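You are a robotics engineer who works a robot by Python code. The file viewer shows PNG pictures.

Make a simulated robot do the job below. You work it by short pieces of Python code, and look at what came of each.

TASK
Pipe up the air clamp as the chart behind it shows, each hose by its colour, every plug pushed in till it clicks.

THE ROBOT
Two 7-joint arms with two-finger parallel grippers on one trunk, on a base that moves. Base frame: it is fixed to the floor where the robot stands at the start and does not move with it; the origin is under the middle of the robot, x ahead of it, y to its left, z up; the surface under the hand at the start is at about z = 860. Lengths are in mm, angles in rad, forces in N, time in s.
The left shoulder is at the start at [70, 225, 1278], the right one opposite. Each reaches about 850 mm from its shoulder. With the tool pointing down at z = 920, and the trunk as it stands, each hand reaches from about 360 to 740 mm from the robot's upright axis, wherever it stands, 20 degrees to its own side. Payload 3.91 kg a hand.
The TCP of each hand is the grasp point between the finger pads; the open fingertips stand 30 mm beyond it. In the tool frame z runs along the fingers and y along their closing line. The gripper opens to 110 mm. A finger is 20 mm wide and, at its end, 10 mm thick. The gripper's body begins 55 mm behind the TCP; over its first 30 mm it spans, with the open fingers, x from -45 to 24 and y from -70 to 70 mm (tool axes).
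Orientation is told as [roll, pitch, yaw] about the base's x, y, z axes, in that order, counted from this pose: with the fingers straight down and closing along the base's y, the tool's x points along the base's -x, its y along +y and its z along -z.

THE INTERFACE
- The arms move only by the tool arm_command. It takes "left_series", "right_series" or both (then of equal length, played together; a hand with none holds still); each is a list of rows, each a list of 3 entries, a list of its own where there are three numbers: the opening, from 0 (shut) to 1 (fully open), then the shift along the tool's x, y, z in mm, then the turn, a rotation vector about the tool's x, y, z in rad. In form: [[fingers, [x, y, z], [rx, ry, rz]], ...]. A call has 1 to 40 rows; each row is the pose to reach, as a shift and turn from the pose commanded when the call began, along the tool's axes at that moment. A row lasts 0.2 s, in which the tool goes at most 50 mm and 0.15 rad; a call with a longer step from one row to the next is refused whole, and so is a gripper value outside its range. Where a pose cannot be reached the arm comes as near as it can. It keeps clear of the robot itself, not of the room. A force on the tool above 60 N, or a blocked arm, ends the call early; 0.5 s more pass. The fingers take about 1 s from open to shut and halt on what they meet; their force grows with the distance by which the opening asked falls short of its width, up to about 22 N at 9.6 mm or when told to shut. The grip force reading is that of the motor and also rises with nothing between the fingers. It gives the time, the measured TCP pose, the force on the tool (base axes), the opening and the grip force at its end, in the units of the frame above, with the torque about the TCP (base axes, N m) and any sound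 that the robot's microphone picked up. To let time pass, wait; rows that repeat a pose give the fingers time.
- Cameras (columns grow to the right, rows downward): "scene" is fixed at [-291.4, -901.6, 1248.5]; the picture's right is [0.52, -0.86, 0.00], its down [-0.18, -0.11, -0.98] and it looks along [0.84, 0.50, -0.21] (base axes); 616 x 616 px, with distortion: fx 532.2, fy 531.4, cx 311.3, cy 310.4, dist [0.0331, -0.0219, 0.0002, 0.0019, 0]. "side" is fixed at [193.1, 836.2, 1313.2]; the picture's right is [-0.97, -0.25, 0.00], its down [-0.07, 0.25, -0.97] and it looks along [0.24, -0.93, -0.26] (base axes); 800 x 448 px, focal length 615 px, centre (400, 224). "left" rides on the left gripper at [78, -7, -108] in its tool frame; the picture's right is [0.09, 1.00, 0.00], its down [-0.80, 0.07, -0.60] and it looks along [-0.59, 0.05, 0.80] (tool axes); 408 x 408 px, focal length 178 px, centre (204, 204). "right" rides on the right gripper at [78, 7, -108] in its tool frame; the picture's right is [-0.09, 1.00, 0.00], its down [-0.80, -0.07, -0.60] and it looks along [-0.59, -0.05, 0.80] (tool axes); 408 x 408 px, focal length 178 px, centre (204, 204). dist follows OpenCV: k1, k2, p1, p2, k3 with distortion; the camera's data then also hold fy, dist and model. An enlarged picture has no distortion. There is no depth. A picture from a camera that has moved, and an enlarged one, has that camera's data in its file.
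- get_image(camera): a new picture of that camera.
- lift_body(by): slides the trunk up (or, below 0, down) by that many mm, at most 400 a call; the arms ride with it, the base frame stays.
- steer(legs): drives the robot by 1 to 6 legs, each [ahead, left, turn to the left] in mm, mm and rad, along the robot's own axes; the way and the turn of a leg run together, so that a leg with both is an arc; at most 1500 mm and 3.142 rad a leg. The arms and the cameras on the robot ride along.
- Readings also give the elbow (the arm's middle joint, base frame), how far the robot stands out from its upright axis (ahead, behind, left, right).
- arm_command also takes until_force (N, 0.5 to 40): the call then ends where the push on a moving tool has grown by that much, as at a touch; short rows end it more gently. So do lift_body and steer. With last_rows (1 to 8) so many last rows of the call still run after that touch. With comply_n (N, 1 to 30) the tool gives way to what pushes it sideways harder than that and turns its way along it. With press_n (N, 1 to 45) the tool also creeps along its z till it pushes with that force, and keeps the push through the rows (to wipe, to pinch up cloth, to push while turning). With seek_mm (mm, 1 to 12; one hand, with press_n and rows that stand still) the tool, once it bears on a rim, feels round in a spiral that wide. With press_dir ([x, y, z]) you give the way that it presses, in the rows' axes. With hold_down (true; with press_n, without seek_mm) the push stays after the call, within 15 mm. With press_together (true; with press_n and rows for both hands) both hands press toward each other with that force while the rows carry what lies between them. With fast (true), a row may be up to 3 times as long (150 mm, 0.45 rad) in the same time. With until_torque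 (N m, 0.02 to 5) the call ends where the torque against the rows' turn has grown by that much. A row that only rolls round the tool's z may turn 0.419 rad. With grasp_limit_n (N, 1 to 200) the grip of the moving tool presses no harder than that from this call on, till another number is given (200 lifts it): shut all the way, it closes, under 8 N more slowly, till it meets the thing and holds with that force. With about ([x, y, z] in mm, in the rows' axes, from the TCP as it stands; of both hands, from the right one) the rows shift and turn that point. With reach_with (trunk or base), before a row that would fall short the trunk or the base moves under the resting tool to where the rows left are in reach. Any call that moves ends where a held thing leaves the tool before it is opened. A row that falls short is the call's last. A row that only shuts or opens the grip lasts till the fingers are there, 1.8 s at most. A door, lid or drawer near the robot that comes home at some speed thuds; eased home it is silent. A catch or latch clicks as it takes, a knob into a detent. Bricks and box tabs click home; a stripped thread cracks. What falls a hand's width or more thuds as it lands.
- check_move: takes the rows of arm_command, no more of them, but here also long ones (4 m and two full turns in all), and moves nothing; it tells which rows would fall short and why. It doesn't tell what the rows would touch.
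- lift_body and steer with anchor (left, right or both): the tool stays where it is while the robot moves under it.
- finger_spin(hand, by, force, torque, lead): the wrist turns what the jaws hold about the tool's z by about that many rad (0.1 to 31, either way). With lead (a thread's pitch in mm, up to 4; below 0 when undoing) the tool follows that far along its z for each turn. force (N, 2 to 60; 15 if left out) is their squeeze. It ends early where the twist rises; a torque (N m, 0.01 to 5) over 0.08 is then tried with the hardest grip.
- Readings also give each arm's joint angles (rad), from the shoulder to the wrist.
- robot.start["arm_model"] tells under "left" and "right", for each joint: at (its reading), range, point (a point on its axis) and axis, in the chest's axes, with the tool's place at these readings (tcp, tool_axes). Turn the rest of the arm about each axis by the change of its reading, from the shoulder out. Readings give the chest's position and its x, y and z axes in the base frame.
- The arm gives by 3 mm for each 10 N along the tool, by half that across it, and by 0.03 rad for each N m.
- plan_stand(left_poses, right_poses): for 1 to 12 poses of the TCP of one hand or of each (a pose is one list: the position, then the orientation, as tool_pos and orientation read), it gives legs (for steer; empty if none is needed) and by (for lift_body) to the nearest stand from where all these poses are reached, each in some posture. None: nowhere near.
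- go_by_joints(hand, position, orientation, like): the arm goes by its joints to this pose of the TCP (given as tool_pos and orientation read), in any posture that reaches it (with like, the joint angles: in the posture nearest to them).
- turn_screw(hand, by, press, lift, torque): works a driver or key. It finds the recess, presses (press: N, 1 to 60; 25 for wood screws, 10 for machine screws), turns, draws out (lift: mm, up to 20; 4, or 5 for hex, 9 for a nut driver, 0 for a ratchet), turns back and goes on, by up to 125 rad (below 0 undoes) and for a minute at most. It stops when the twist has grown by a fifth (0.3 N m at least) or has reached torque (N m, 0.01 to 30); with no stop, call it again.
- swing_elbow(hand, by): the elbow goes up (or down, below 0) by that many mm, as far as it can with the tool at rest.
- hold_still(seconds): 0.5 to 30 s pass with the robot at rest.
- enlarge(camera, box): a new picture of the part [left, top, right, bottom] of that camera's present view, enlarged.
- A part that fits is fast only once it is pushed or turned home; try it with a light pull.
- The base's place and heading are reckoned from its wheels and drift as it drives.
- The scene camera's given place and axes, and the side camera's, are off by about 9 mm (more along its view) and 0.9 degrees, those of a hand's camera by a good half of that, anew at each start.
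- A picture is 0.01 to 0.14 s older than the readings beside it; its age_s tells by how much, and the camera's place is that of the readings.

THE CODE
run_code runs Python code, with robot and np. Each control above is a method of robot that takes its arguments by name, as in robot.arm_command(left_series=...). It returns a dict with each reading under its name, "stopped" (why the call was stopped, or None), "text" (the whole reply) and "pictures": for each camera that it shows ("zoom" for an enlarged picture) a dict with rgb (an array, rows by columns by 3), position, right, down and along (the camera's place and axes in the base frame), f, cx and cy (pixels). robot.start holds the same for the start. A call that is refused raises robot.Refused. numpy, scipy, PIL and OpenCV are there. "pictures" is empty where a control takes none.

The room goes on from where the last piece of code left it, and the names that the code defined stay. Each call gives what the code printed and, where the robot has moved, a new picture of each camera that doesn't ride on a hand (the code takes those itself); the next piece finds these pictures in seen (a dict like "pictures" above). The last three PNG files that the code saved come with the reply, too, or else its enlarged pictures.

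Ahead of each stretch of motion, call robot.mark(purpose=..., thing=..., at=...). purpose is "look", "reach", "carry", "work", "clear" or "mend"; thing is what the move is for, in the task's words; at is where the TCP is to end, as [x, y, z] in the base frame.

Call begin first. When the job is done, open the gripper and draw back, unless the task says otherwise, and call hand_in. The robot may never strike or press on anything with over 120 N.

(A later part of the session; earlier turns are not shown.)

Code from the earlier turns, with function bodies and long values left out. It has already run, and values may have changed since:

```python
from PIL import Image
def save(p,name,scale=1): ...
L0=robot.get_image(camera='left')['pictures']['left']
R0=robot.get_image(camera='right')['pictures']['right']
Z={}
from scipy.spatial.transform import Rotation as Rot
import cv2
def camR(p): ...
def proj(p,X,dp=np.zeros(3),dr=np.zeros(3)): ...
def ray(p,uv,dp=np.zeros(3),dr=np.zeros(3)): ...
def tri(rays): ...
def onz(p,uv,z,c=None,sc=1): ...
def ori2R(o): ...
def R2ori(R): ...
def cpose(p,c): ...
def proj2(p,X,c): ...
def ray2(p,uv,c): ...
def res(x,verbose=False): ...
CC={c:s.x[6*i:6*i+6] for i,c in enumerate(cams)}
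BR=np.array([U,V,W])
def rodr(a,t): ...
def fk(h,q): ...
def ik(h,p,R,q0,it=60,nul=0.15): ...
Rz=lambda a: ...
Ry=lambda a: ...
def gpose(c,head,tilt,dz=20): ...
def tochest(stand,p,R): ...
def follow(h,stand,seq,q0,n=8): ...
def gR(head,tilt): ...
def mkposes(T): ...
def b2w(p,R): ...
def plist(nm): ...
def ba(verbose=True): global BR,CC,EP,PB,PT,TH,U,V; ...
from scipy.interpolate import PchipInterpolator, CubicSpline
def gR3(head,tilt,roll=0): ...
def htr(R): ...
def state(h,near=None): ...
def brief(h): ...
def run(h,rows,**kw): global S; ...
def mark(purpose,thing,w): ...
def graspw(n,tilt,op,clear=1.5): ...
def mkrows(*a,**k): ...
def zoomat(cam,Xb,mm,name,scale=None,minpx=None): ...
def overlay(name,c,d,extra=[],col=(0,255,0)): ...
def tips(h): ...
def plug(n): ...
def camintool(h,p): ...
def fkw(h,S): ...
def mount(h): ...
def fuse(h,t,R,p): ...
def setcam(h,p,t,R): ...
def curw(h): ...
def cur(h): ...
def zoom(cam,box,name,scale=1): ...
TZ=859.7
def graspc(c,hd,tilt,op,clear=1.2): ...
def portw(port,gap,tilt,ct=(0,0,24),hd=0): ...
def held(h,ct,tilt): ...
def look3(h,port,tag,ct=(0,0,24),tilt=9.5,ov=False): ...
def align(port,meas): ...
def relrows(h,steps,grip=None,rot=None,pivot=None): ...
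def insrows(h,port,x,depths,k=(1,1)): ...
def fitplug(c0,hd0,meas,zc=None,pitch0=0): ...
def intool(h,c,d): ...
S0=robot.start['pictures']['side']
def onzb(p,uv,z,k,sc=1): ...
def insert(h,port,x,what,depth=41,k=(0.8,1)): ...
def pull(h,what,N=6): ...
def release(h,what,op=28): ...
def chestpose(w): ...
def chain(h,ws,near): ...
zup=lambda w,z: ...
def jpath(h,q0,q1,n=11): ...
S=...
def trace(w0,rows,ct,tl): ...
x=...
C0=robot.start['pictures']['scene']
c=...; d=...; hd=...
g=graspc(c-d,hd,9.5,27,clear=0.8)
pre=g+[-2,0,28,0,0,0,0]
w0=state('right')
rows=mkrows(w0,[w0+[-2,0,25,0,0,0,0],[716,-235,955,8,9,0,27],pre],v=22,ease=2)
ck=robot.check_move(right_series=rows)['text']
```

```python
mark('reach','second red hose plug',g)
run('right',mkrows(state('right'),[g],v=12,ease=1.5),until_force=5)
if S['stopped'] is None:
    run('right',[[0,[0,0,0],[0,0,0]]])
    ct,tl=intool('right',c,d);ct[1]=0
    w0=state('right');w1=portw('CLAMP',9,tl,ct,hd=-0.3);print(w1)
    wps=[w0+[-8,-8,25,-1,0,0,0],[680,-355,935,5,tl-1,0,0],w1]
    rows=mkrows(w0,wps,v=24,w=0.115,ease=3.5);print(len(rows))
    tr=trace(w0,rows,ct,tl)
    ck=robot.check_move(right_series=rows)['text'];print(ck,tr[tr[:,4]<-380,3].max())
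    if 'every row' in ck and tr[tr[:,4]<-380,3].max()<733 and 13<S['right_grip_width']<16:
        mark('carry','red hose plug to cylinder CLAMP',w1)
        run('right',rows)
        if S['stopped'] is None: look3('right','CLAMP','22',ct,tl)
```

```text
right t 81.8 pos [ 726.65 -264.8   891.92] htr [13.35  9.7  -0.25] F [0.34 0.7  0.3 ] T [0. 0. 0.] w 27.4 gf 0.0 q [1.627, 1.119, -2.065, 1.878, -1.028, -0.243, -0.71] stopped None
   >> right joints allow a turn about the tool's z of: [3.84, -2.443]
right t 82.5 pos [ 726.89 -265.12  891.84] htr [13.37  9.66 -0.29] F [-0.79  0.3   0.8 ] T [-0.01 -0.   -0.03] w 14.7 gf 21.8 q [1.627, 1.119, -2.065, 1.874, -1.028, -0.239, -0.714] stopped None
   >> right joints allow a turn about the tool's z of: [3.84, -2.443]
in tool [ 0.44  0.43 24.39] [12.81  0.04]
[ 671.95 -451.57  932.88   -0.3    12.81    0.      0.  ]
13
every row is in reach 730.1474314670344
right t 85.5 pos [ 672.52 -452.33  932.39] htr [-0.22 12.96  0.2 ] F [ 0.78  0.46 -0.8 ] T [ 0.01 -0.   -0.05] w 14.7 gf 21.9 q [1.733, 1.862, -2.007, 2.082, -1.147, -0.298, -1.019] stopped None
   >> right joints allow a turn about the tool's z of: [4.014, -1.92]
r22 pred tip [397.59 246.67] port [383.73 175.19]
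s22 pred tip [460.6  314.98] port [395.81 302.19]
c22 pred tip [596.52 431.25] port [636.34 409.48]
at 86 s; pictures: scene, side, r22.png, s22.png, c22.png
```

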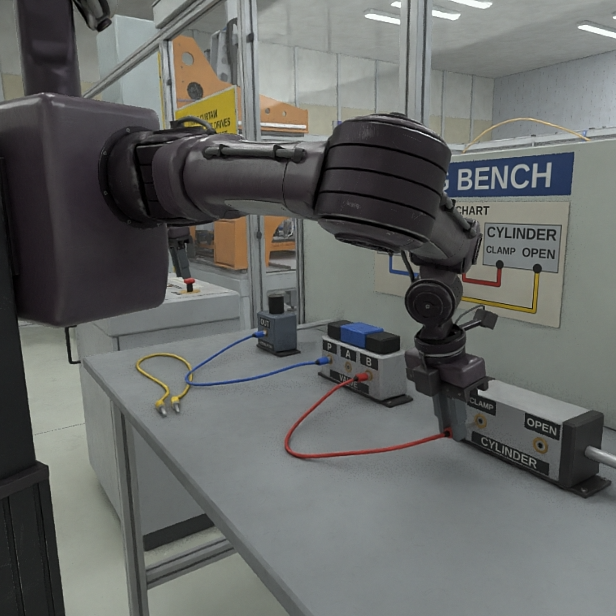

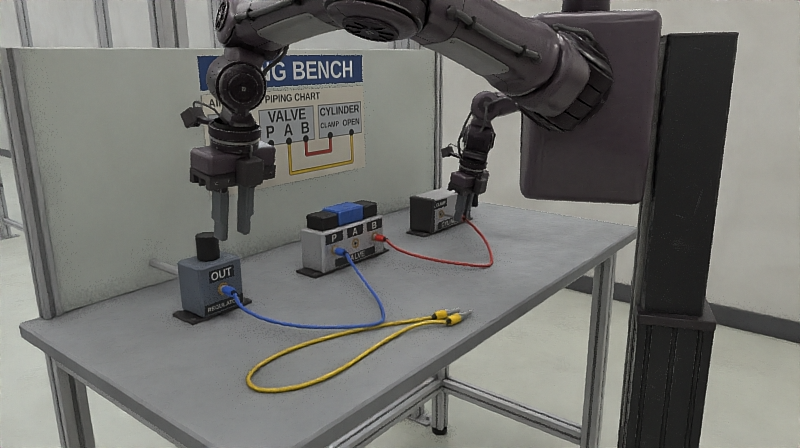

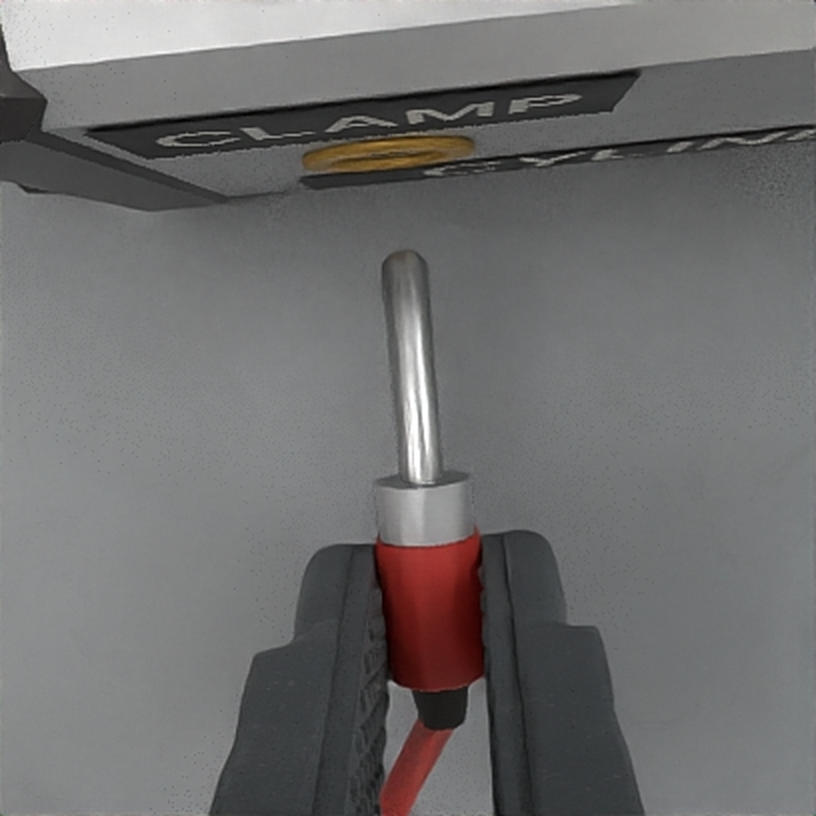

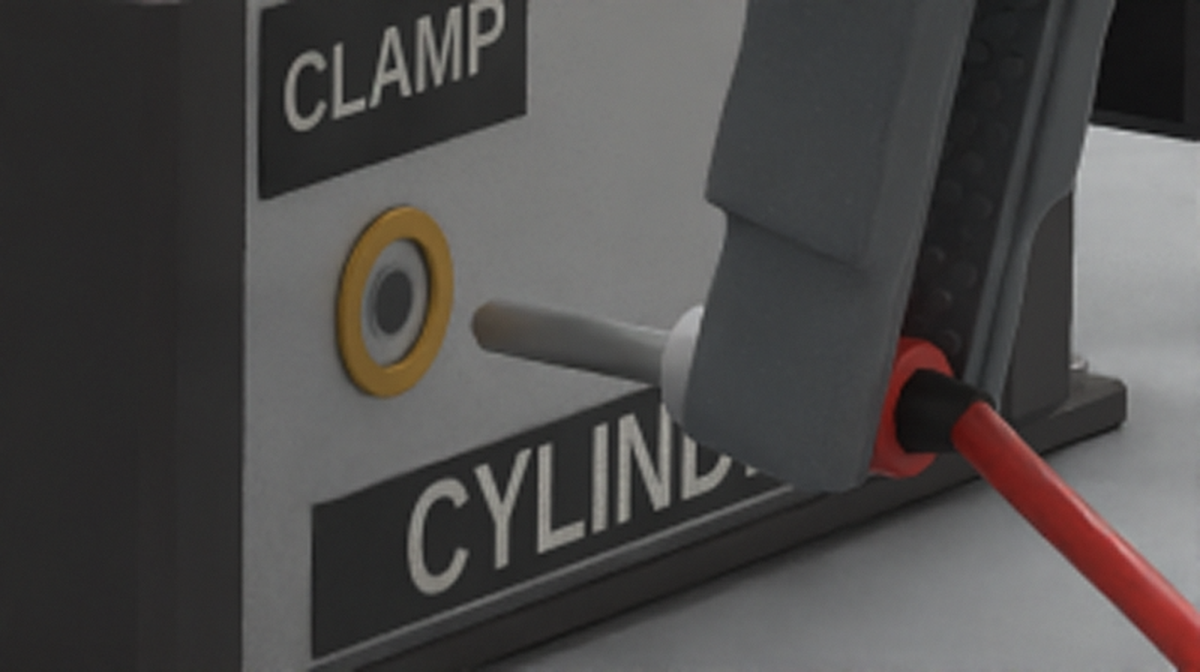

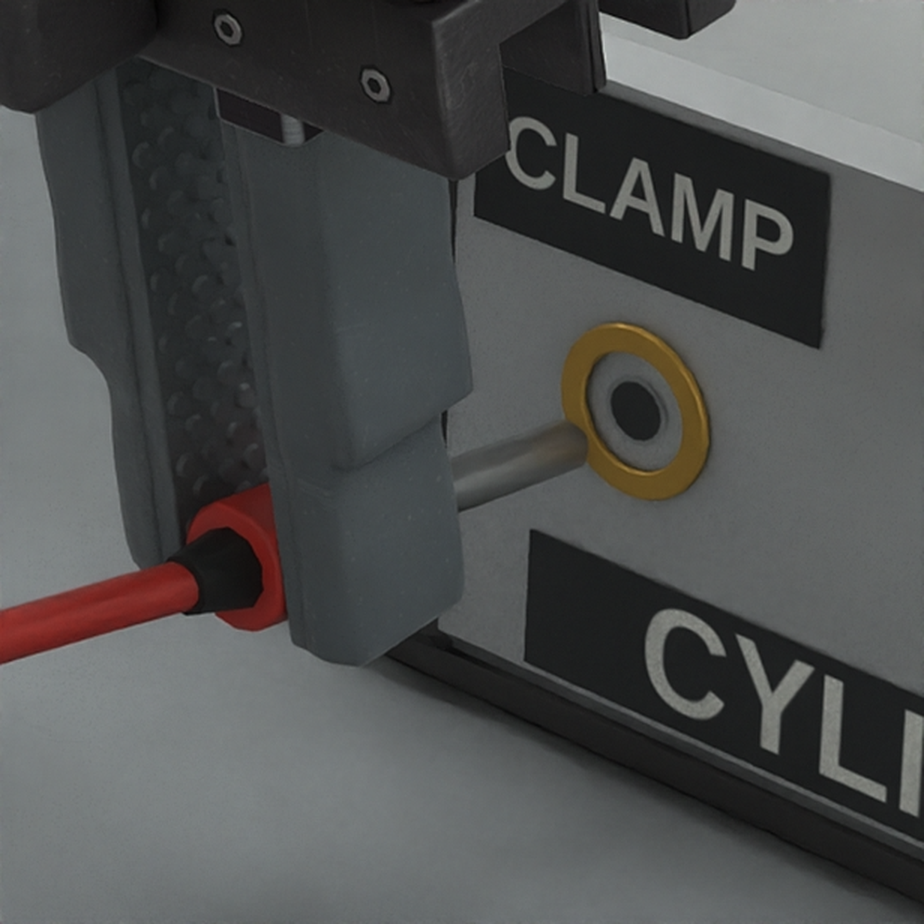

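```python
x=align('CLAMP',{'r22':dict(port=(389,157),tip=(403,249),line=[(423,480)],back=(443,727)),'s22':dict(port=(397,302),tip=(476,323),line=[(660,355)],back=(976,420)),'c22':dict(port=(634,411),tip=(580,441),line=[(458,483)],back=(183,584))})
if np.abs(x[1:3]).max()<4:
    ok=insert('right','CLAMP',x,'red hose plug into cylinder CLAMP');print(ok)
    if ok: print(pull('right','light pull on red plug in CLAMP',9))
zoomat('scene',PB['CLAMP']-[20,0,0],110,'c23');overlay('c23',PB['CLAMP']-[20,0,0],[1,0,0])
zoomat('scene',[398,10,868],140,'c23b')
zoomat('side',[398,0,868],85,'s23b')
```

```text
tip-port [-10.68  -0.61  -0.78] yaw,pitch [-0.85  0.08] res [ 0.12  0.19  0.3   0.55  0.08  0.56 -0.18  0.4  -0.52  1.1  -0.44  0.02 -0.44 -0.12 -0.39 -0.3   0.01]
right t 87.3 pos [ 691.32 -453.    933.43] htr [ 0.26 12.78  0.24] F [-1.26  1.07  0.4 ] T [ 0.02 -0.01  0.  ] w 14.7 gf 21.5 q [1.731, 1.801, -2.002, 2.019, -1.14, -0.267, -1.026] stopped None
   >> right joints allow a turn about the tool's z of: [4.014, -1.92]
right t 89.7 pos [ 713.08 -451.72  934.36] htr [ 0.35 11.72  0.1 ] F [-18.44   1.15   3.4 ] T [0.   0.33 0.01] w 14.7 gf 22.0 q [1.723, 1.702, -1.993, 1.915, -1.143, -0.216, -1.021] stopped None
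   >> right joints allow a turn about the tool's z of: [4.014, -1.92]
   >> heard: snap
True
right t 90.8 pos [ 712.99 -452.4   932.37] htr [ 0.26 12.89  0.24] F [ 6.57 -1.4  -1.5 ] T [-0.03  0.03 -0.04] w 14.7 gf 21.9 q [1.714, 1.738, -1.984, 1.953, -1.127, -0.241, -1.023] stopped None
   >> right joints allow a turn about the tool's z of: [4.014, -1.92]
pull 6.573052737945923 moved -0.09091023119401598
True
at 91 s; pictures: scene, side, c23.png, c23b.png, s23b.png
```

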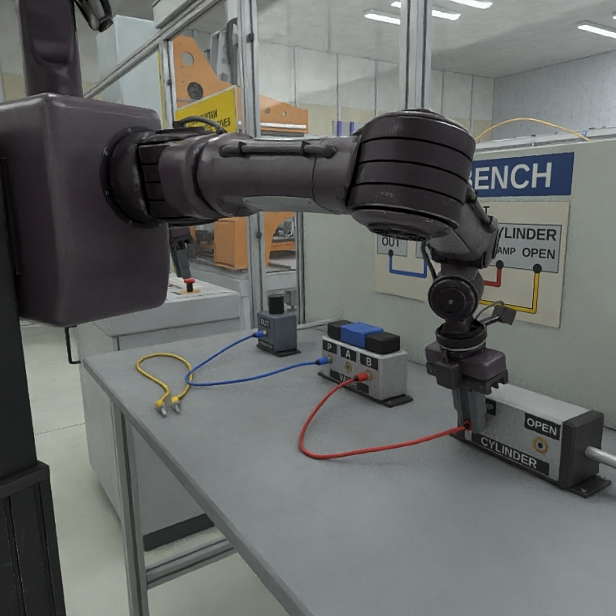

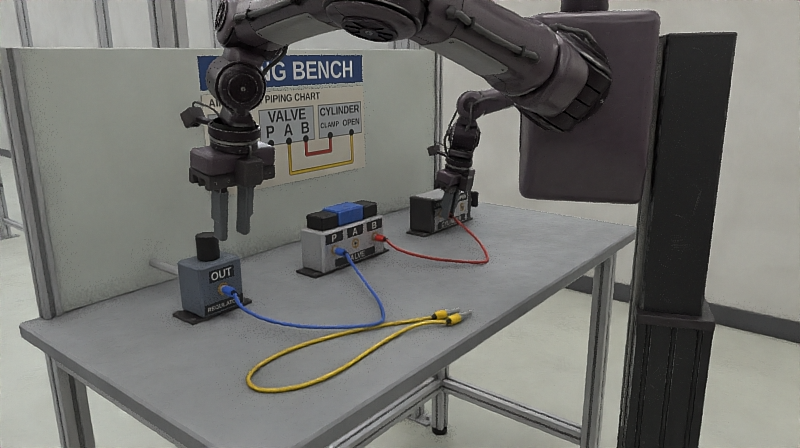

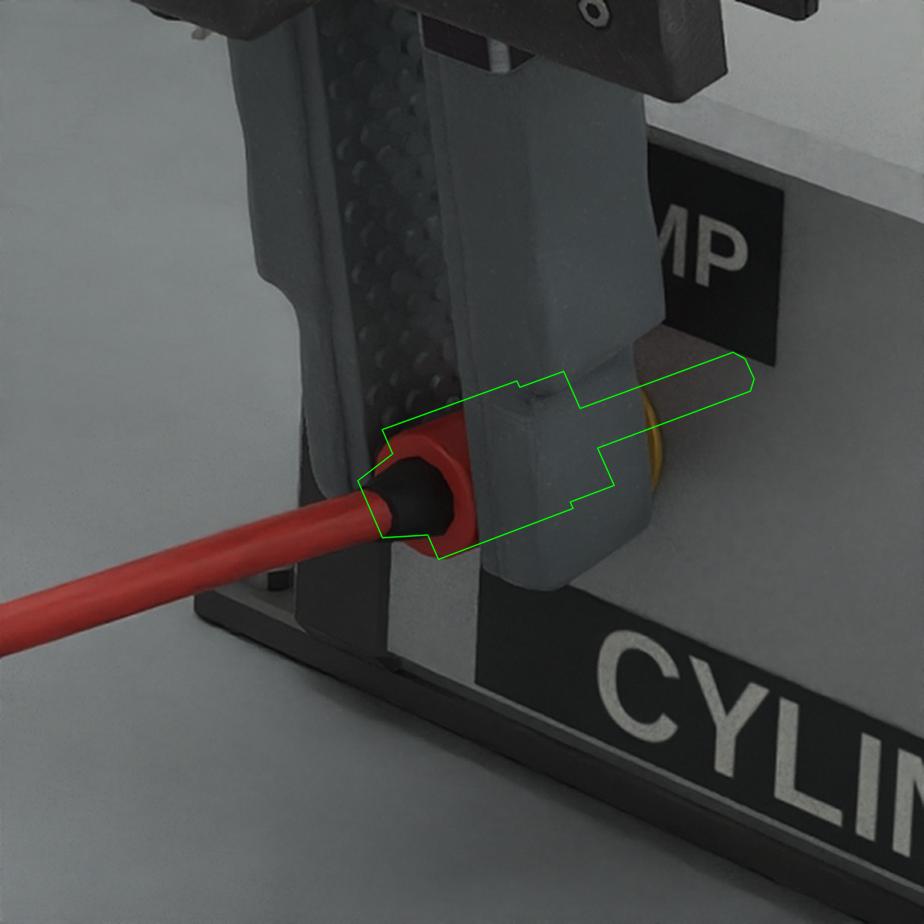

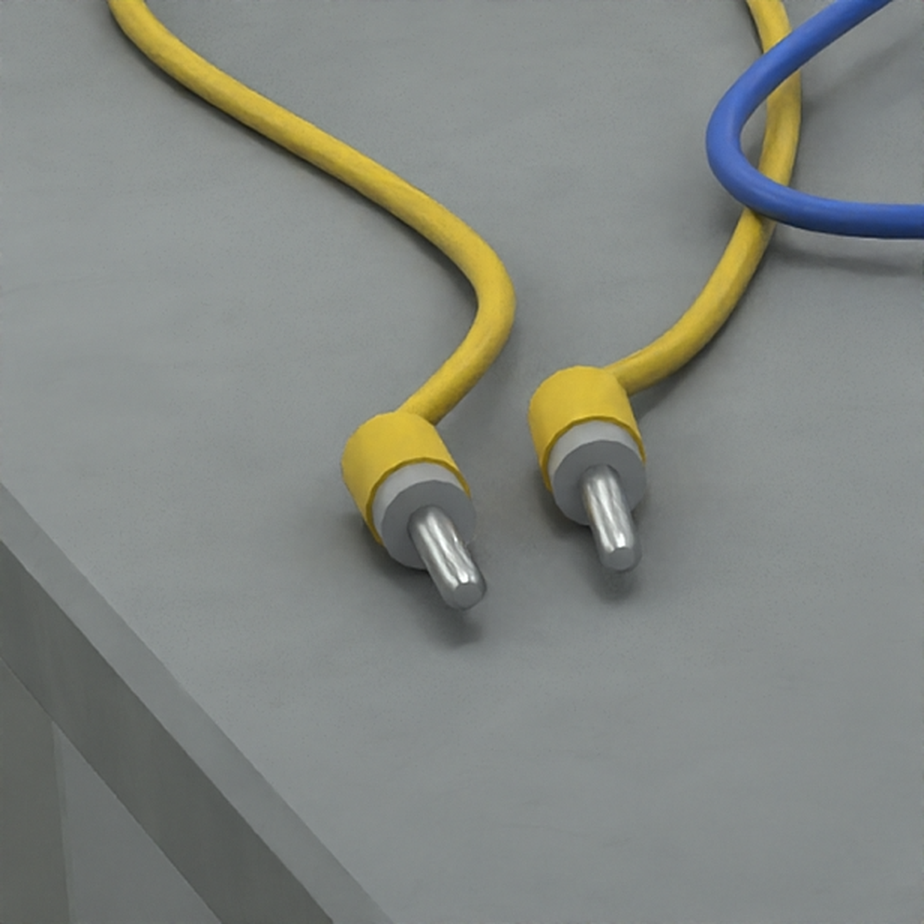

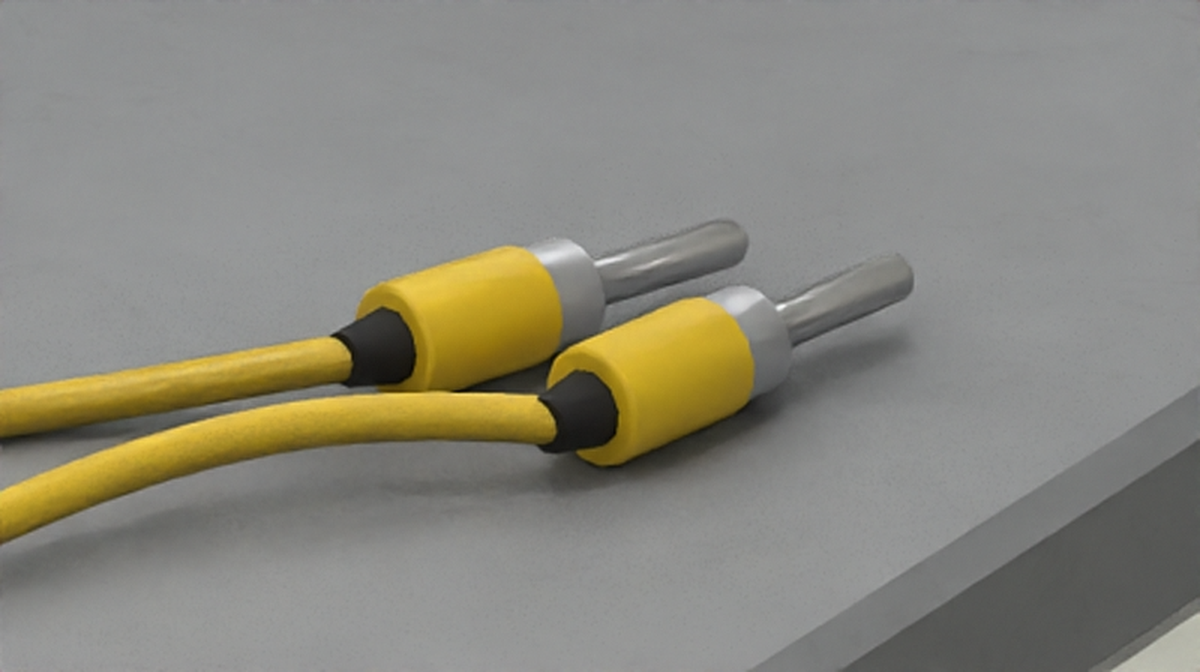

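```python
Y1=fitplug([415,0,868],-100,{'c23b':dict(tip=(622,556),base=(601,482)),'s23b':dict(tip=(742,238),back=(342,360))},zc=868)
Y2=fitplug([385,5,868],-98,{'c23b':dict(tip=(467,594),base=(430,525)),'s23b':dict(tip=(906,272),back=(546,421))},zc=868)
print(np.linalg.norm(np.cross(Y1[0]-Y2[0],Y2[1])))
def topview(name,pics,z=863):
    us=np.arange(830,300,-1.0);vs=np.arange(480,-700,-1.0)
    G=np.stack(list(np.meshgrid(us,vs,indexing='ij'))+[np.full((len(us),len(vs)),z)],-1).reshape(-1,3)@BR
    out=[]
    for p,k in pics:
        uv=proj2(p,G,CC[k]).reshape(len(us),len(vs),2).astype(np.float32)-0.5
        im=cv2.remap(p['rgb'].astype(np.uint8),uv[...,0],uv[...,1],cv2.INTER_CUBIC)
        for u in range(400,801,100): cv2.line(im,(0,830-u),(1180,830-u),(255,255,255),1);cv2.putText(im,str(u),(2,828-u),0,0.45,(0,255,0))
        for v in range(-600,401,100): cv2.line(im,(480-v,0),(480-v,530),(255,255,255),1);cv2.putText(im,str(v),(482-v,12),0,0.45,(0,255,0))
        out.append(im)
    Image.fromarray(np.vstack(out)).save(name)
ps=robot.enlarge(camera='side',box=[160,180,600,426])['pictures']['zoom']
pc=robot.enlarge(camera='scene',box=[100,200,516,616])['pictures']['zoom']
topview('top.png',[(ps,'s'),(pc,'c')])
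save(robot.get_image(camera='left')['pictures']['left'],'l.png',2)
```

```text
centre [416.46   7.54 868.51] head,pitch [-104.12   -0.99] res [ 0.46  0.62  0.11 -0.11  0.25 -0.2  -0.39 -0.15  0.15 -0.01  0.73 -0.22]
centre [387.74   6.49 868.6 ] head,pitch [-98.34  -0.19] res [ 0.46  0.48  0.2  -0.2   0.24 -0.17 -0.42 -0.18  0.18  0.21  0.85 -0.04]
28.2639167533899
at 91 s; pictures: top.png, l.png
```

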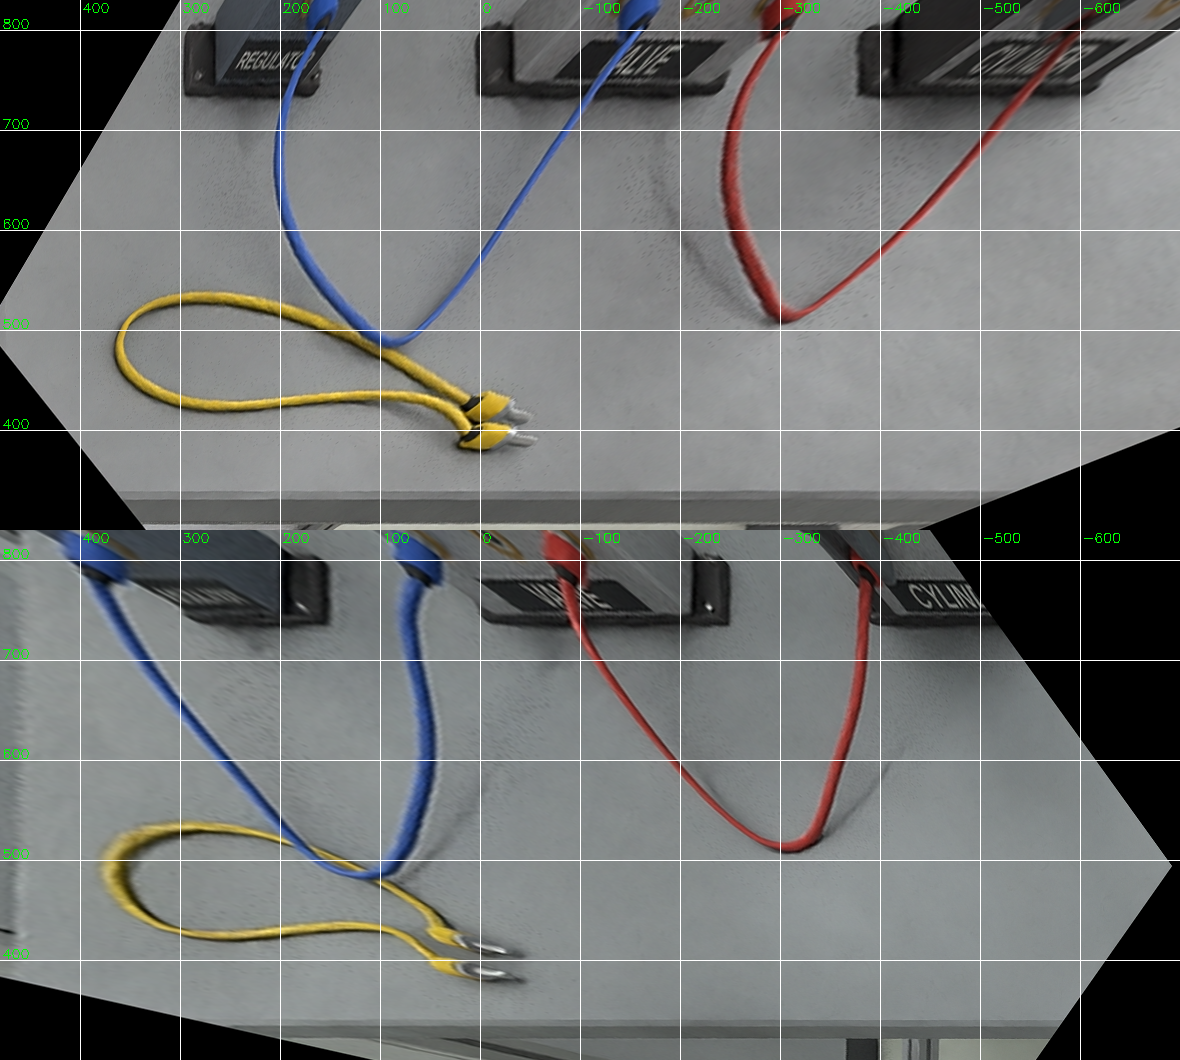

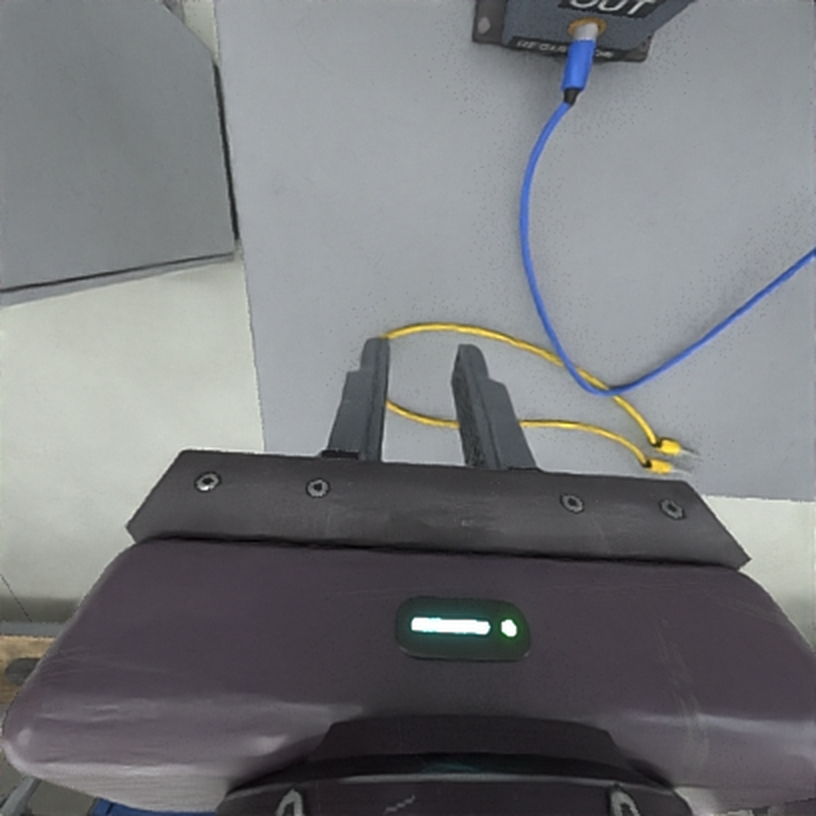

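```python
from scipy.interpolate import splprep,splev
def resamp(P,n):
    tck,_=splprep(np.array(P).T,s=4,k=3);Q=np.array(splev(np.linspace(0,1,500),tck)).T
    s=np.r_[0,np.cumsum(np.linalg.norm(np.diff(Q,axis=0),axis=1))]
    return np.stack([np.interp(np.linspace(0,s[-1],n+1),s,Q[:,k]) for k in range(3)],1),s[-1]
yl=[onzb(L0,uv,864,'l',2) for uv in [(302,107),(318,145),(345,190),(375,230),(410,272),(450,305),(490,319),(515,313),(527,290),(523,260),(500,232),(460,208),(420,191),(380,163),(345,125),(328,90),(321,66)]]
bl=[onzb(R0,uv,864,'r',2) for uv in [(535,320),(520,304),(490,294),(440,289),(400,275),(378,255),(374,230),(388,213),(415,209),(445,217),(480,238),(515,270),(546,297)]]
YL,Ly=resamp(yl,24);BL,Lb=resamp(bl,20);print(Ly,Lb,YL[0],YL[-1],BL[0],BL[-1])
class Hose:
    def __init__(s,P,h0,h1,Lg,mp,mu):
        P=P.copy();P[:,2]=8;d1=np.array([np.cos(np.radians(h1)),np.sin(np.radians(h1)),0])
        s.e=np.diff(P,axis=0);s.n=len(s.e);s.l=np.linalg.norm(s.e,axis=1).mean();s.d1=d1;s.h0=h0
        s.R=Rot.identity(s.n+1);s.k=Lg**3/s.l;s.mu=mu
        s.w=np.r_[np.full(s.n,s.l),mp*0.25,mp*0.7,mp*0.05];s.r=np.r_[np.full(s.n,3.),8,8,2.5]
        s.body=np.r_[np.arange(s.n),s.n,s.n,s.n];s.p0=P[0];s.R0=Rot.identity();s.N=s.w.copy();s.X=s.pos()[0];s.pin=None
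    def pos(s):
        X=s.p0+np.cumsum(s.R[:s.n].apply(s.e),0);d=s.R[s.n].apply(s.d1)
        return np.vstack([X,X[-1]+np.outer([7,31,68],d)]),np.vstack([s.p0,X])
    def step(s,c,hd,it=12,roll=0):
        R0=Rot.from_euler('z',hd,degrees=True)*Rot.from_euler('x',roll,degrees=True)*Rot.from_euler('z',-s.h0,degrees=True)
        s.p0=np.array(c)-19*np.array([np.cos(np.radians(hd)),np.sin(np.radians(hd)),0]);s.R0=R0;Xp=s.X;kc=400.
        for i in range(it):
            X,Jp=s.pos();m=len(X)
            Rp=Rot.concatenate([R0,s.R[:s.n]]);th=(s.R*Rp.inv()).as_rotvec()
            D=(X[:,None]-Jp[None])*(np.arange(s.n+1)[None]<=s.body[:,None])[...,None]
            J=np.zeros((m,3,s.n+1,3));J[:,0,:,1]=D[...,2];J[:,0,:,2]=-D[...,1];J[:,1,:,0]=-D[...,2];J[:,1,:,2]=D[...,0];J[:,2,:,0]=D[...,1];J[:,2,:,1]=-D[...,0];J=J.reshape(3*m,-1)
            pen=s.r-X[:,2];sq=np.sqrt(pen**2+0.01);N=kc*(pen+sq)/2
            if i>3: s.N=0.7*s.N+0.3*np.minimum(N,s.w.sum())
            dx=(X-Xp);kf=s.mu*s.N/np.sqrt((dx[:,:2]**2).sum(1)+0.02**2)
            F=np.c_[-kf[:,None]*dx[:,:2],N-s.w]-0.02*dx;K=np.c_[kf,kf,kc*(1+pen/sq)/2+2.0]+0.02
            dq=np.linalg.solve(J.T@(K.ravel()[:,None]*J)+1.3*s.k*np.eye(J.shape[1]),J.T@F.ravel()-s.k*th.ravel()).reshape(-1,3)
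            s.R=Rot.from_rotvec(np.cumsum(dq,0))*s.R
        s.X=s.pos()[0]
    def path(s,wps,ds=4):
        wps=np.array(wps,float);L=np.r_[0,np.cumsum(np.linalg.norm(np.diff(wps[:,:4],axis=0),axis=1))];f=PchipInterpolator(L,wps,axis=0);out=[]
        for k in range(6): s.step(wps[0,:3],wps[0,3])
        for x in f(np.r_[np.arange(0,L[-1],ds),[L[-1]]*8]): s.step(x[:3],x[3]);out.append(np.vstack([s.p0,s.X]))
        return np.array(out)
import time
def cen(P,h): return np.r_[P[0,:2]+19*np.array([np.cos(np.radians(h)),np.sin(np.radians(h))]),8,h]
# observed blue shape with one plug in P (scene / side pictures at 26 s)
print('seen',[onzb(C0,uv,864,'c').round() for uv in [(205,392),(210,412),(228,428),(262,435),(285,428)]])
t0=time.time()
for Lg in (130,180,240):
  for mp in (150,500):
    H=Hose(BL,96.5,96,Lg,mp,0.7);o=H.path([cen(BL,96.5),[535,47,36,94],[598,-17,60,42],[678,-57,49,0],[717,-57,49,0]])
    print(Lg,mp,'free',o[-1,-2].round(),'mid',o[-1,[4,8,10,12,14]].round().tolist(),round(time.time()-t0))
```

```text
775.6706375275451 581.1371430386343 [426.58  14.85 864.  ] [386.84  21.   864.  ] [526.32  36.3  864.  ] [490.39  32.36 864.  ]
seen [array([489.,  36., 864.]), array([455., -68., 864.]), array([ 452., -153.,  864.]), array([ 486., -212.,  864.]), array([ 532., -211.,  864.])]
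130 150 free [489.  62.   8.] mid [[601.0, -93.0, 24.0], [542.0, -191.0, 5.0], [497.0, -223.0, 3.0], [452.0, -191.0, 3.0], [440.0, -135.0, 3.0]] 1
130 500 free [487.  63.   7.] mid [[601.0, -92.0, 24.0], [541.0, -190.0, 5.0], [496.0, -222.0, 3.0], [451.0, -190.0, 3.0], [440.0, -134.0, 3.0]] 1
180 150 free [500.  88.   8.] mid [[598.0, -87.0, 31.0], [532.0, -180.0, 10.0], [483.0, -205.0, 4.0], [447.0, -165.0, 3.0], [444.0, -107.0, 3.0]] 2
180 500 free [489.  66.   7.] mid [[600.0, -92.0, 31.0], [543.0, -191.0, 11.0], [498.0, -222.0, 4.0], [455.0, -189.0, 3.0], [444.0, -132.0, 3.0]] 2
240 150 free [622. 131.   8.] mid [[589.0, -60.0, 34.0], [487.0, -111.0, 14.0], [434.0, -101.0, 5.0], [432.0, -46.0, 3.0], [467.0, -0.0, 3.0]] 3
240 500 free [514. 112.   7.] mid [[595.0, -80.0, 35.0], [518.0, -166.0, 16.0], [467.0, -182.0, 7.0], [438.0, -136.0, 3.0], [445.0, -79.0, 3.0]] 3
at 91 s; pictures: none, as the robot has not moved
```

```python
pars=[(130,150,0.7),(160,300,0.7),(180,500,0.5),(190,250,0.9)]
y1s=cen(YL,-98);y2s=cen(YL[::-1],-97.5)
opts={
'A low':(YL,[y1s,[428,-12,35,-95],[545,-85,60,-45],[678,-122,49,0],[717,-122,49,0]]),
'A high':(YL,[y1s,[428,-12,45,-95],[500,-70,170,-55],[620,-115,110,-12],[678,-122,49,0],[717,-122,49,0]]),
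'OPEN lane':(YL[::-1],[y2s,[385,-10,35,-97],[430,-300,60,-75],[560,-520,60,-25],[678,-552,49,0],[717,-552,49,0]]),
'OPEN direct':(YL[::-1],[y2s,[388,-10,38,-96],[520,-260,120,-55],[640,-510,95,-10],[678,-552,49,0],[717,-552,49,0]]),
}
def simplot(opts,pars,name='sim.png'):
    tiles=[];RES={}
    for nm,(P,wp) in opts.items():
        im=np.full((300,600,3),255,np.uint8);px=lambda Q:np.round(np.c_[(480-Q[:,1])/2,(830-Q[:,0])/2]).astype(np.int32)
        cv2.polylines(im,[px(np.array([[336,480],[336,-700]]))],False,(0,0,0));cv2.polylines(im,[px(np.array([[737,480],[737,-700]]))],False,(0,0,0))
        cv2.polylines(im,[px(np.array([[737,227],[680,230],[600,210],[520,150],[485,100],[510,45],[600,-20],[698,-57],[737,-57]]))],False,(0,0,255),2)
        cv2.polylines(im,[px(np.array([[737,-187],[680,-183],[600,-205],[540,-255],[510,-305],[530,-345],[600,-400],[698,-452],[737,-452]]))],False,(255,0,0),2)
        for (Lg,mp,mu),col in zip(pars,[(200,160,0),(0,160,0),(160,0,160),(0,160,160),(90,90,90),(255,120,0)]):
            H=Hose(P,-98,-98,Lg,mp,mu);o=H.path(wp);RES[nm,Lg,mp]=(H,o);d_=o[-1,-1]-o[-1,-3]
            print(nm,Lg,mp,mu,'free',o[-1,-2].round(),'hd',np.degrees(np.arctan2(d_[1],d_[0])).round(),'min u plug',o[:,-3:-1,0].min().round(),'min u hose',o[:,:,0].min().round())
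            cv2.polylines(im,[px(o[-1])],False,col,1,cv2.LINE_AA);cv2.polylines(im,[px(o[-1,-3:])],False,col,4);
            for q in px(o[::4,-2]): cv2.circle(im,tuple(int(k) for k in q),1,col)
        cv2.putText(im,nm,(5,20),0,0.6,(0,0,0));tiles.append(im)
    if len(tiles)%2: tiles.append(tiles[0]*0)
    Image.fromarray(np.vstack([np.hstack(tiles[i:i+2]) for i in range(0,len(tiles),2)])).save(name);return RES
RES=simplot(opts,pars)
```

```text
A low 130 150 0.7 free [370. -36.   8.] hd -91.0 min u plug 370.0 min u hose 370.0
A low 160 300 0.7 free [354. -49.   8.] hd -108.0 min u plug 354.0 min u hose 342.0
A low 180 500 0.5 free [346. -63.   7.] hd -121.0 min u plug 346.0 min u hose 327.0
A low 190 250 0.9 free [339. -71.   8.] hd -117.0 min u plug 339.0 min u hose 323.0
A high 130 150 0.7 free [368. -40.   8.] hd -91.0 min u plug 368.0 min u hose 368.0
A high 160 300 0.7 free [353. -52.   8.] hd -109.0 min u plug 353.0 min u hose 341.0
A high 180 500 0.5 free [345. -65.   7.] hd -121.0 min u plug 345.0 min u hose 326.0
A high 190 250 0.9 free [340. -72.   8.] hd -117.0 min u plug 340.0 min u hose 323.0
OPEN lane 130 150 0.7 free [ 643. -113.    8.] hd 28.0 min u plug 414.0 min u hose 310.0
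OPEN lane 160 300 0.7 free [ 609. -204.    8.] hd 33.0 min u plug 416.0 min u hose 260.0
OPEN lane 180 500 0.5 free [ 615. -349.    7.] hd 21.0 min u plug 417.0 min u hose 250.0
OPEN lane 190 250 0.9 free [ 648. -301.    8.] hd 17.0 min u plug 416.0 min u hose 271.0
OPEN direct 130 150 0.7 free [ 694. -162.    8.] hd 7.0 min u plug 413.0 min u hose 363.0
OPEN direct 160 300 0.7 free [ 399. -247.    8.] hd 157.0 min u plug 399.0 min u hose 364.0
OPEN direct 180 500 0.5 free [ 367. -211.    7.] hd 153.0 min u plug 367.0 min u hose 331.0
OPEN direct 190 250 0.9 free [ 465. -522.    8.] hd -127.0 min u plug 416.0 min u hose 387.0
at 91 s; pictures: sim.png
```

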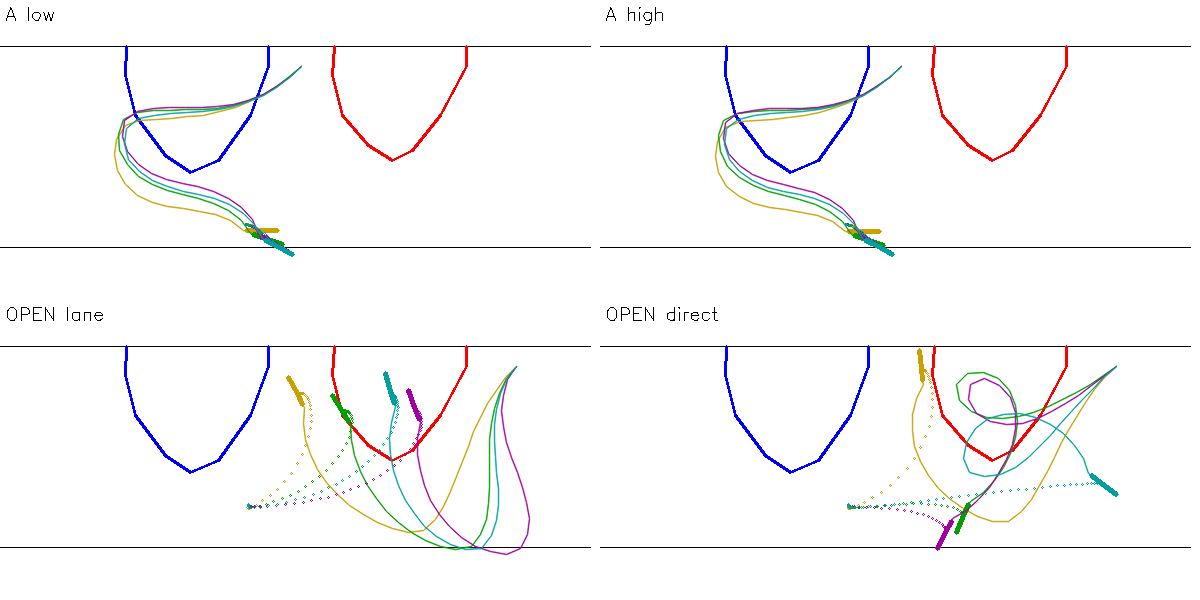

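```python
sc_pts=np.array([(300,364),(288,375),(284,392),(288,412),(288,426),(275,434),(255,435),(228,428),(210,412)]);si_pts=np.array([(362,265),(390,272),(430,271),(460,271),(474,278),(468,289),(440,300),(415,307)])
def dense(Q): return np.stack([np.interp(np.linspace(0,len(Q)-1,400),np.arange(len(Q)),Q[:,k]) for k in range(Q.shape[1])],1)
for Lg,mp,mu in [(90,200,.7),(110,200,.7),(130,200,.7),(150,300,.7),(180,500,.7),(210,900,.7),(130,200,.35),(150,300,1.1)]:
    H=Hose(BL,96.5,96,Lg,mp,mu);o=H.path([cen(BL,96.5),[535,47,36,94],[598,-17,60,42],[678,-57,49,0],[717,-57,49,0]])
    Q=dense(o[-1,:-3]+[0,0,TZ])@BR
    e=[np.linalg.norm(proj2(p,Q,CC[k])[None]-pts[:,None],axis=2).min(1) for p,k,pts in((C0,'c',sc_pts),(S0,'s',si_pts))]
    print(Lg,mp,mu,e[0].round(),e[1].round(),(o[-1,-2]-o[0,-2]).round())
pars=[(120,150,0.7),(150,300,0.7),(180,500,0.6)]
E=[[678,-122,49,0],[717,-122,49,0]]
opts={
'turn early':(YL,[y1s,[430,-8,30,-90],[480,-40,55,-20],[570,-100,55,5]]+E),
'lane':(YL,[y1s,[426,-15,32,-95],[450,-150,55,-55],[550,-165,55,0]]+E),
'lane far':(YL,[y1s,[426,-15,32,-95],[440,-200,55,-55],[540,-185,70,15]]+E),
'turn more':(YL,[y1s,[428,-12,32,-90],[460,-90,55,-20],[560,-130,55,20]]+E),
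}
RES=simplot(opts,pars)
```

```text
90 200 0.7 [5. 6. 4. 2. 4. 1. 4. 4. 2.] [1. 1. 3. 1. 4. 3. 1. 1.] [-0. -0.  0.]
110 200 0.7 [4. 4. 1. 3. 4. 1. 4. 3. 2.] [2. 1. 3. 1. 3. 3. 1. 1.] [-0. -0.  0.]
130 200 0.7 [3. 2. 0. 4. 5. 0. 4. 5. 1.] [3. 2. 2. 1. 3. 4. 2. 0.] [ 1. -1. -0.]
150 300 0.7 [2. 1. 2. 6. 8. 2. 3. 6. 5.] [3. 4. 1. 2. 2. 5. 3. 0.] [ 3. -1. -0.]
180 500 0.7 [2. 0. 1. 3. 5. 1. 3. 3. 1.] [4. 5. 2. 0. 3. 3. 2. 0.] [ 2.  3. -0.]
210 900 0.7 [2. 0. 0. 1. 3. 0. 2. 1. 2.] [4. 6. 4. 2. 3. 1. 0. 1.] [ 0.  2. -0.]
130 200 0.35 [3. 1. 1. 6. 8. 3. 2. 4. 3.] [2. 2. 2. 3. 1. 4. 3. 1.] [ 5.  9. -0.]
150 300 1.1 [3. 1. 0. 4. 6. 1. 4. 5. 0.] [3. 4. 0. 1. 3. 4. 2. 1.] [ 0. -1. -0.]
turn early 120 150 0.7 free [378. -36.   8.] hd -83.0 min u plug 375.0 min u hose 374.0
turn early 150 300 0.7 free [360. -61.   8.] hd -94.0 min u plug 360.0 min u hose 357.0
turn early 180 500 0.6 free [ 346. -100.    7.] hd -111.0 min u plug 346.0 min u hose 332.0
lane 120 150 0.7 free [374. -41.   8.] hd -79.0 min u plug 370.0 min u hose 368.0
lane 150 300 0.7 free [348. -67.   8.] hd -98.0 min u plug 348.0 min u hose 343.0
lane 180 500 0.6 free [327. -96.   7.] hd -115.0 min u plug 327.0 min u hose 312.0
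lane far 120 150 0.7 free [363. -50.   8.] hd -80.0 min u plug 359.0 min u hose 358.0
lane far 150 300 0.7 free [329. -78.   8.] hd -106.0 min u plug 329.0 min u hose 319.0
lane far 180 500 0.6 free [ 311. -108.    7.] hd -116.0 min u plug 311.0 min u hose 294.0
turn more 120 150 0.7 free [377. -43.   8.] hd -77.0 min u plug 371.0 min u hose 370.0
turn more 150 300 0.7 free [352. -80.   8.] hd -92.0 min u plug 352.0 min u hose 350.0
turn more 180 500 0.6 free [ 337. -133.    7.] hd -108.0 min u plug 337.0 min u hose 326.0
at 91 s; pictures: sim.png
```

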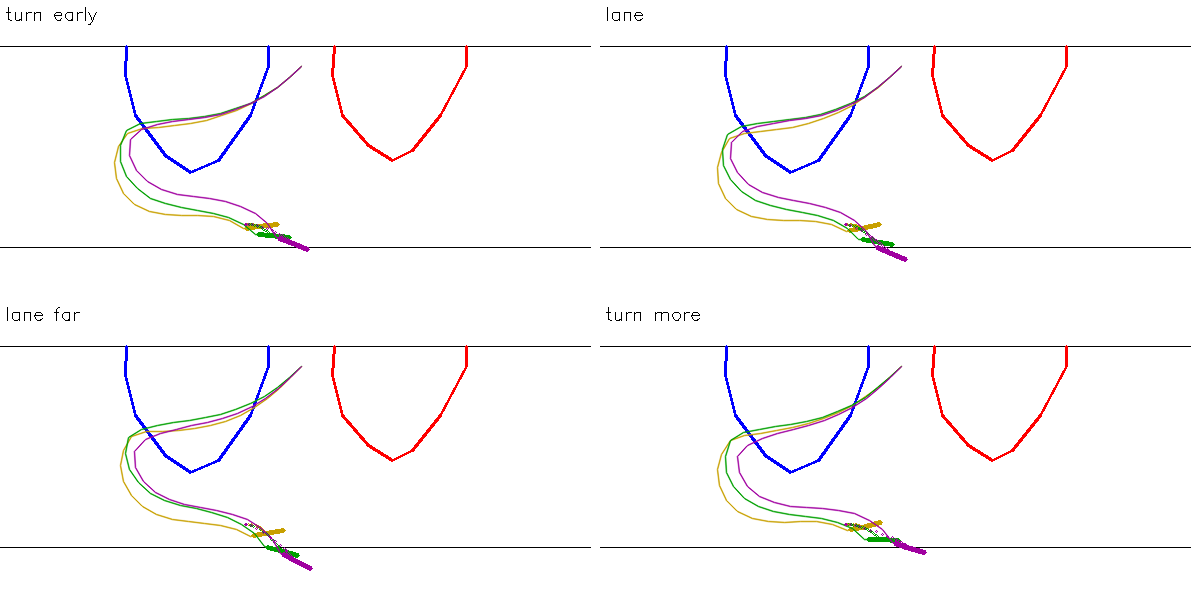

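```python
import os;print(os.cpu_count())
BOX=[(np.array([772,-502,0.]),np.array([34,97,96.])),(np.array([772,-122,0.]),np.array([34,98,120.]))]
def step(s,c,hd,it=10,roll=0):
    R0=Rot.from_euler('z',hd,degrees=True)*Rot.from_euler('x',roll,degrees=True)*Rot.from_euler('z',-s.h0,degrees=True)
    s.p0=np.array(c)-19*np.array([np.cos(np.radians(hd)),np.sin(np.radians(hd)),0]);s.R0=R0;Xp=s.X;kc=400.
    for i in range(it):
        X,Jp=s.pos();m=len(X)
        Rp=Rot.concatenate([R0,s.R[:s.n]]);th=(s.R*Rp.inv()).as_rotvec()
        D=(X[:,None]-Jp[None])*(np.arange(s.n+1)[None]<=s.body[:,None])[...,None]
        J=np.zeros((m,3,s.n+1,3));J[:,0,:,1]=D[...,2];J[:,0,:,2]=-D[...,1];J[:,1,:,0]=-D[...,2];J[:,1,:,2]=D[...,0];J[:,2,:,0]=D[...,1];J[:,2,:,1]=-D[...,0];J3=J.reshape(m,3,-1);J=J.reshape(3*m,-1)
        pen=s.r-X[:,2];sq=np.sqrt(pen**2+0.01);N=kc*(pen+sq)/2
        if i>3: s.N=0.7*s.N+0.3*np.minimum(N,s.w.sum())
        dx=(X-Xp);kf=s.mu*s.N/np.sqrt((dx[:,:2]**2).sum(1)+0.02**2)
        F=np.c_[-kf[:,None]*dx[:,:2],N-s.w]-0.02*dx;K=np.c_[kf,kf,kc*(1+pen/sq)/2+2.0]+0.02
        Hs=J.T@(K.ravel()[:,None]*J)+1.3*s.k*np.eye(J.shape[1])
        for cb,hb in BOX:
            q=np.sign(X-cb)*np.maximum(np.abs(X-cb)-(hb-25),0);dd=np.linalg.norm(q,axis=1)+1e-9;pe=28+s.r-dd
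            for j in np.where(pe>0)[0]:
                n=q[j]/dd[j];F[j]+=150*pe[j]*n;jn=n@J3[j];Hs+=150*np.outer(jn,jn)
        dq=np.linalg.solve(Hs,J.T@F.ravel()-s.k*th.ravel()).reshape(-1,3)
        s.R=Rot.from_rotvec(np.cumsum(dq,0))*s.R
    s.X=s.pos()[0]
Hose.step=step
RL=(BL[::-1]-BL[-1])@Rz(np.radians(10)).T+[837,-372,864]
print('observed free (731,-265) hd 13; tip',onzb(C0,(278,452),864,'c'))
for Lg,mp,mu in [(130,200,.7),(150,300,.7),(180,500,.7),(210,900,.7),(240,1400,.7),(180,300,1.1),(180,900,.4)]:
    H=Hose(RL,106,106,Lg,mp,mu);o=H.path([cen(RL,106),[826,-345,49,104],[760,-316,74,76],[674,-260,65,30],[677,-187,49,0]],ds=2.5);d_=o[-1,-1]-o[-1,-3]
    print(Lg,mp,mu,o[-1,-2].round(),np.degrees(np.arctan2(d_[1],d_[0])).round(),o[-1,10].round())
```

```text
2
observed free (731,-265) hd 13; tip [ 477.42 -280.35  864.  ]
130 200 0.7 [859. -99.   8.] 77.0 [ 719. -377.    3.]
150 300 0.7 [ 840. -106.    8.] 86.0 [ 701. -382.    3.]
180 500 0.7 [ 827. -198.    7.] 43.0 [ 575. -379.    3.]
210 900 0.7 [ 824. -202.    7.] 39.0 [ 562. -369.    3.]
240 1400 0.7 [ 812. -320.    6.] 9.0 [ 505. -357.    3.]
180 300 1.1 [ 841. -179.    8.] 56.0 [ 616. -393.    3.]
180 900 0.4 [ 824. -206.    7.] 36.0 [ 559. -367.    3.]
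at 91 s; pictures: none, as the robot has not moved
```

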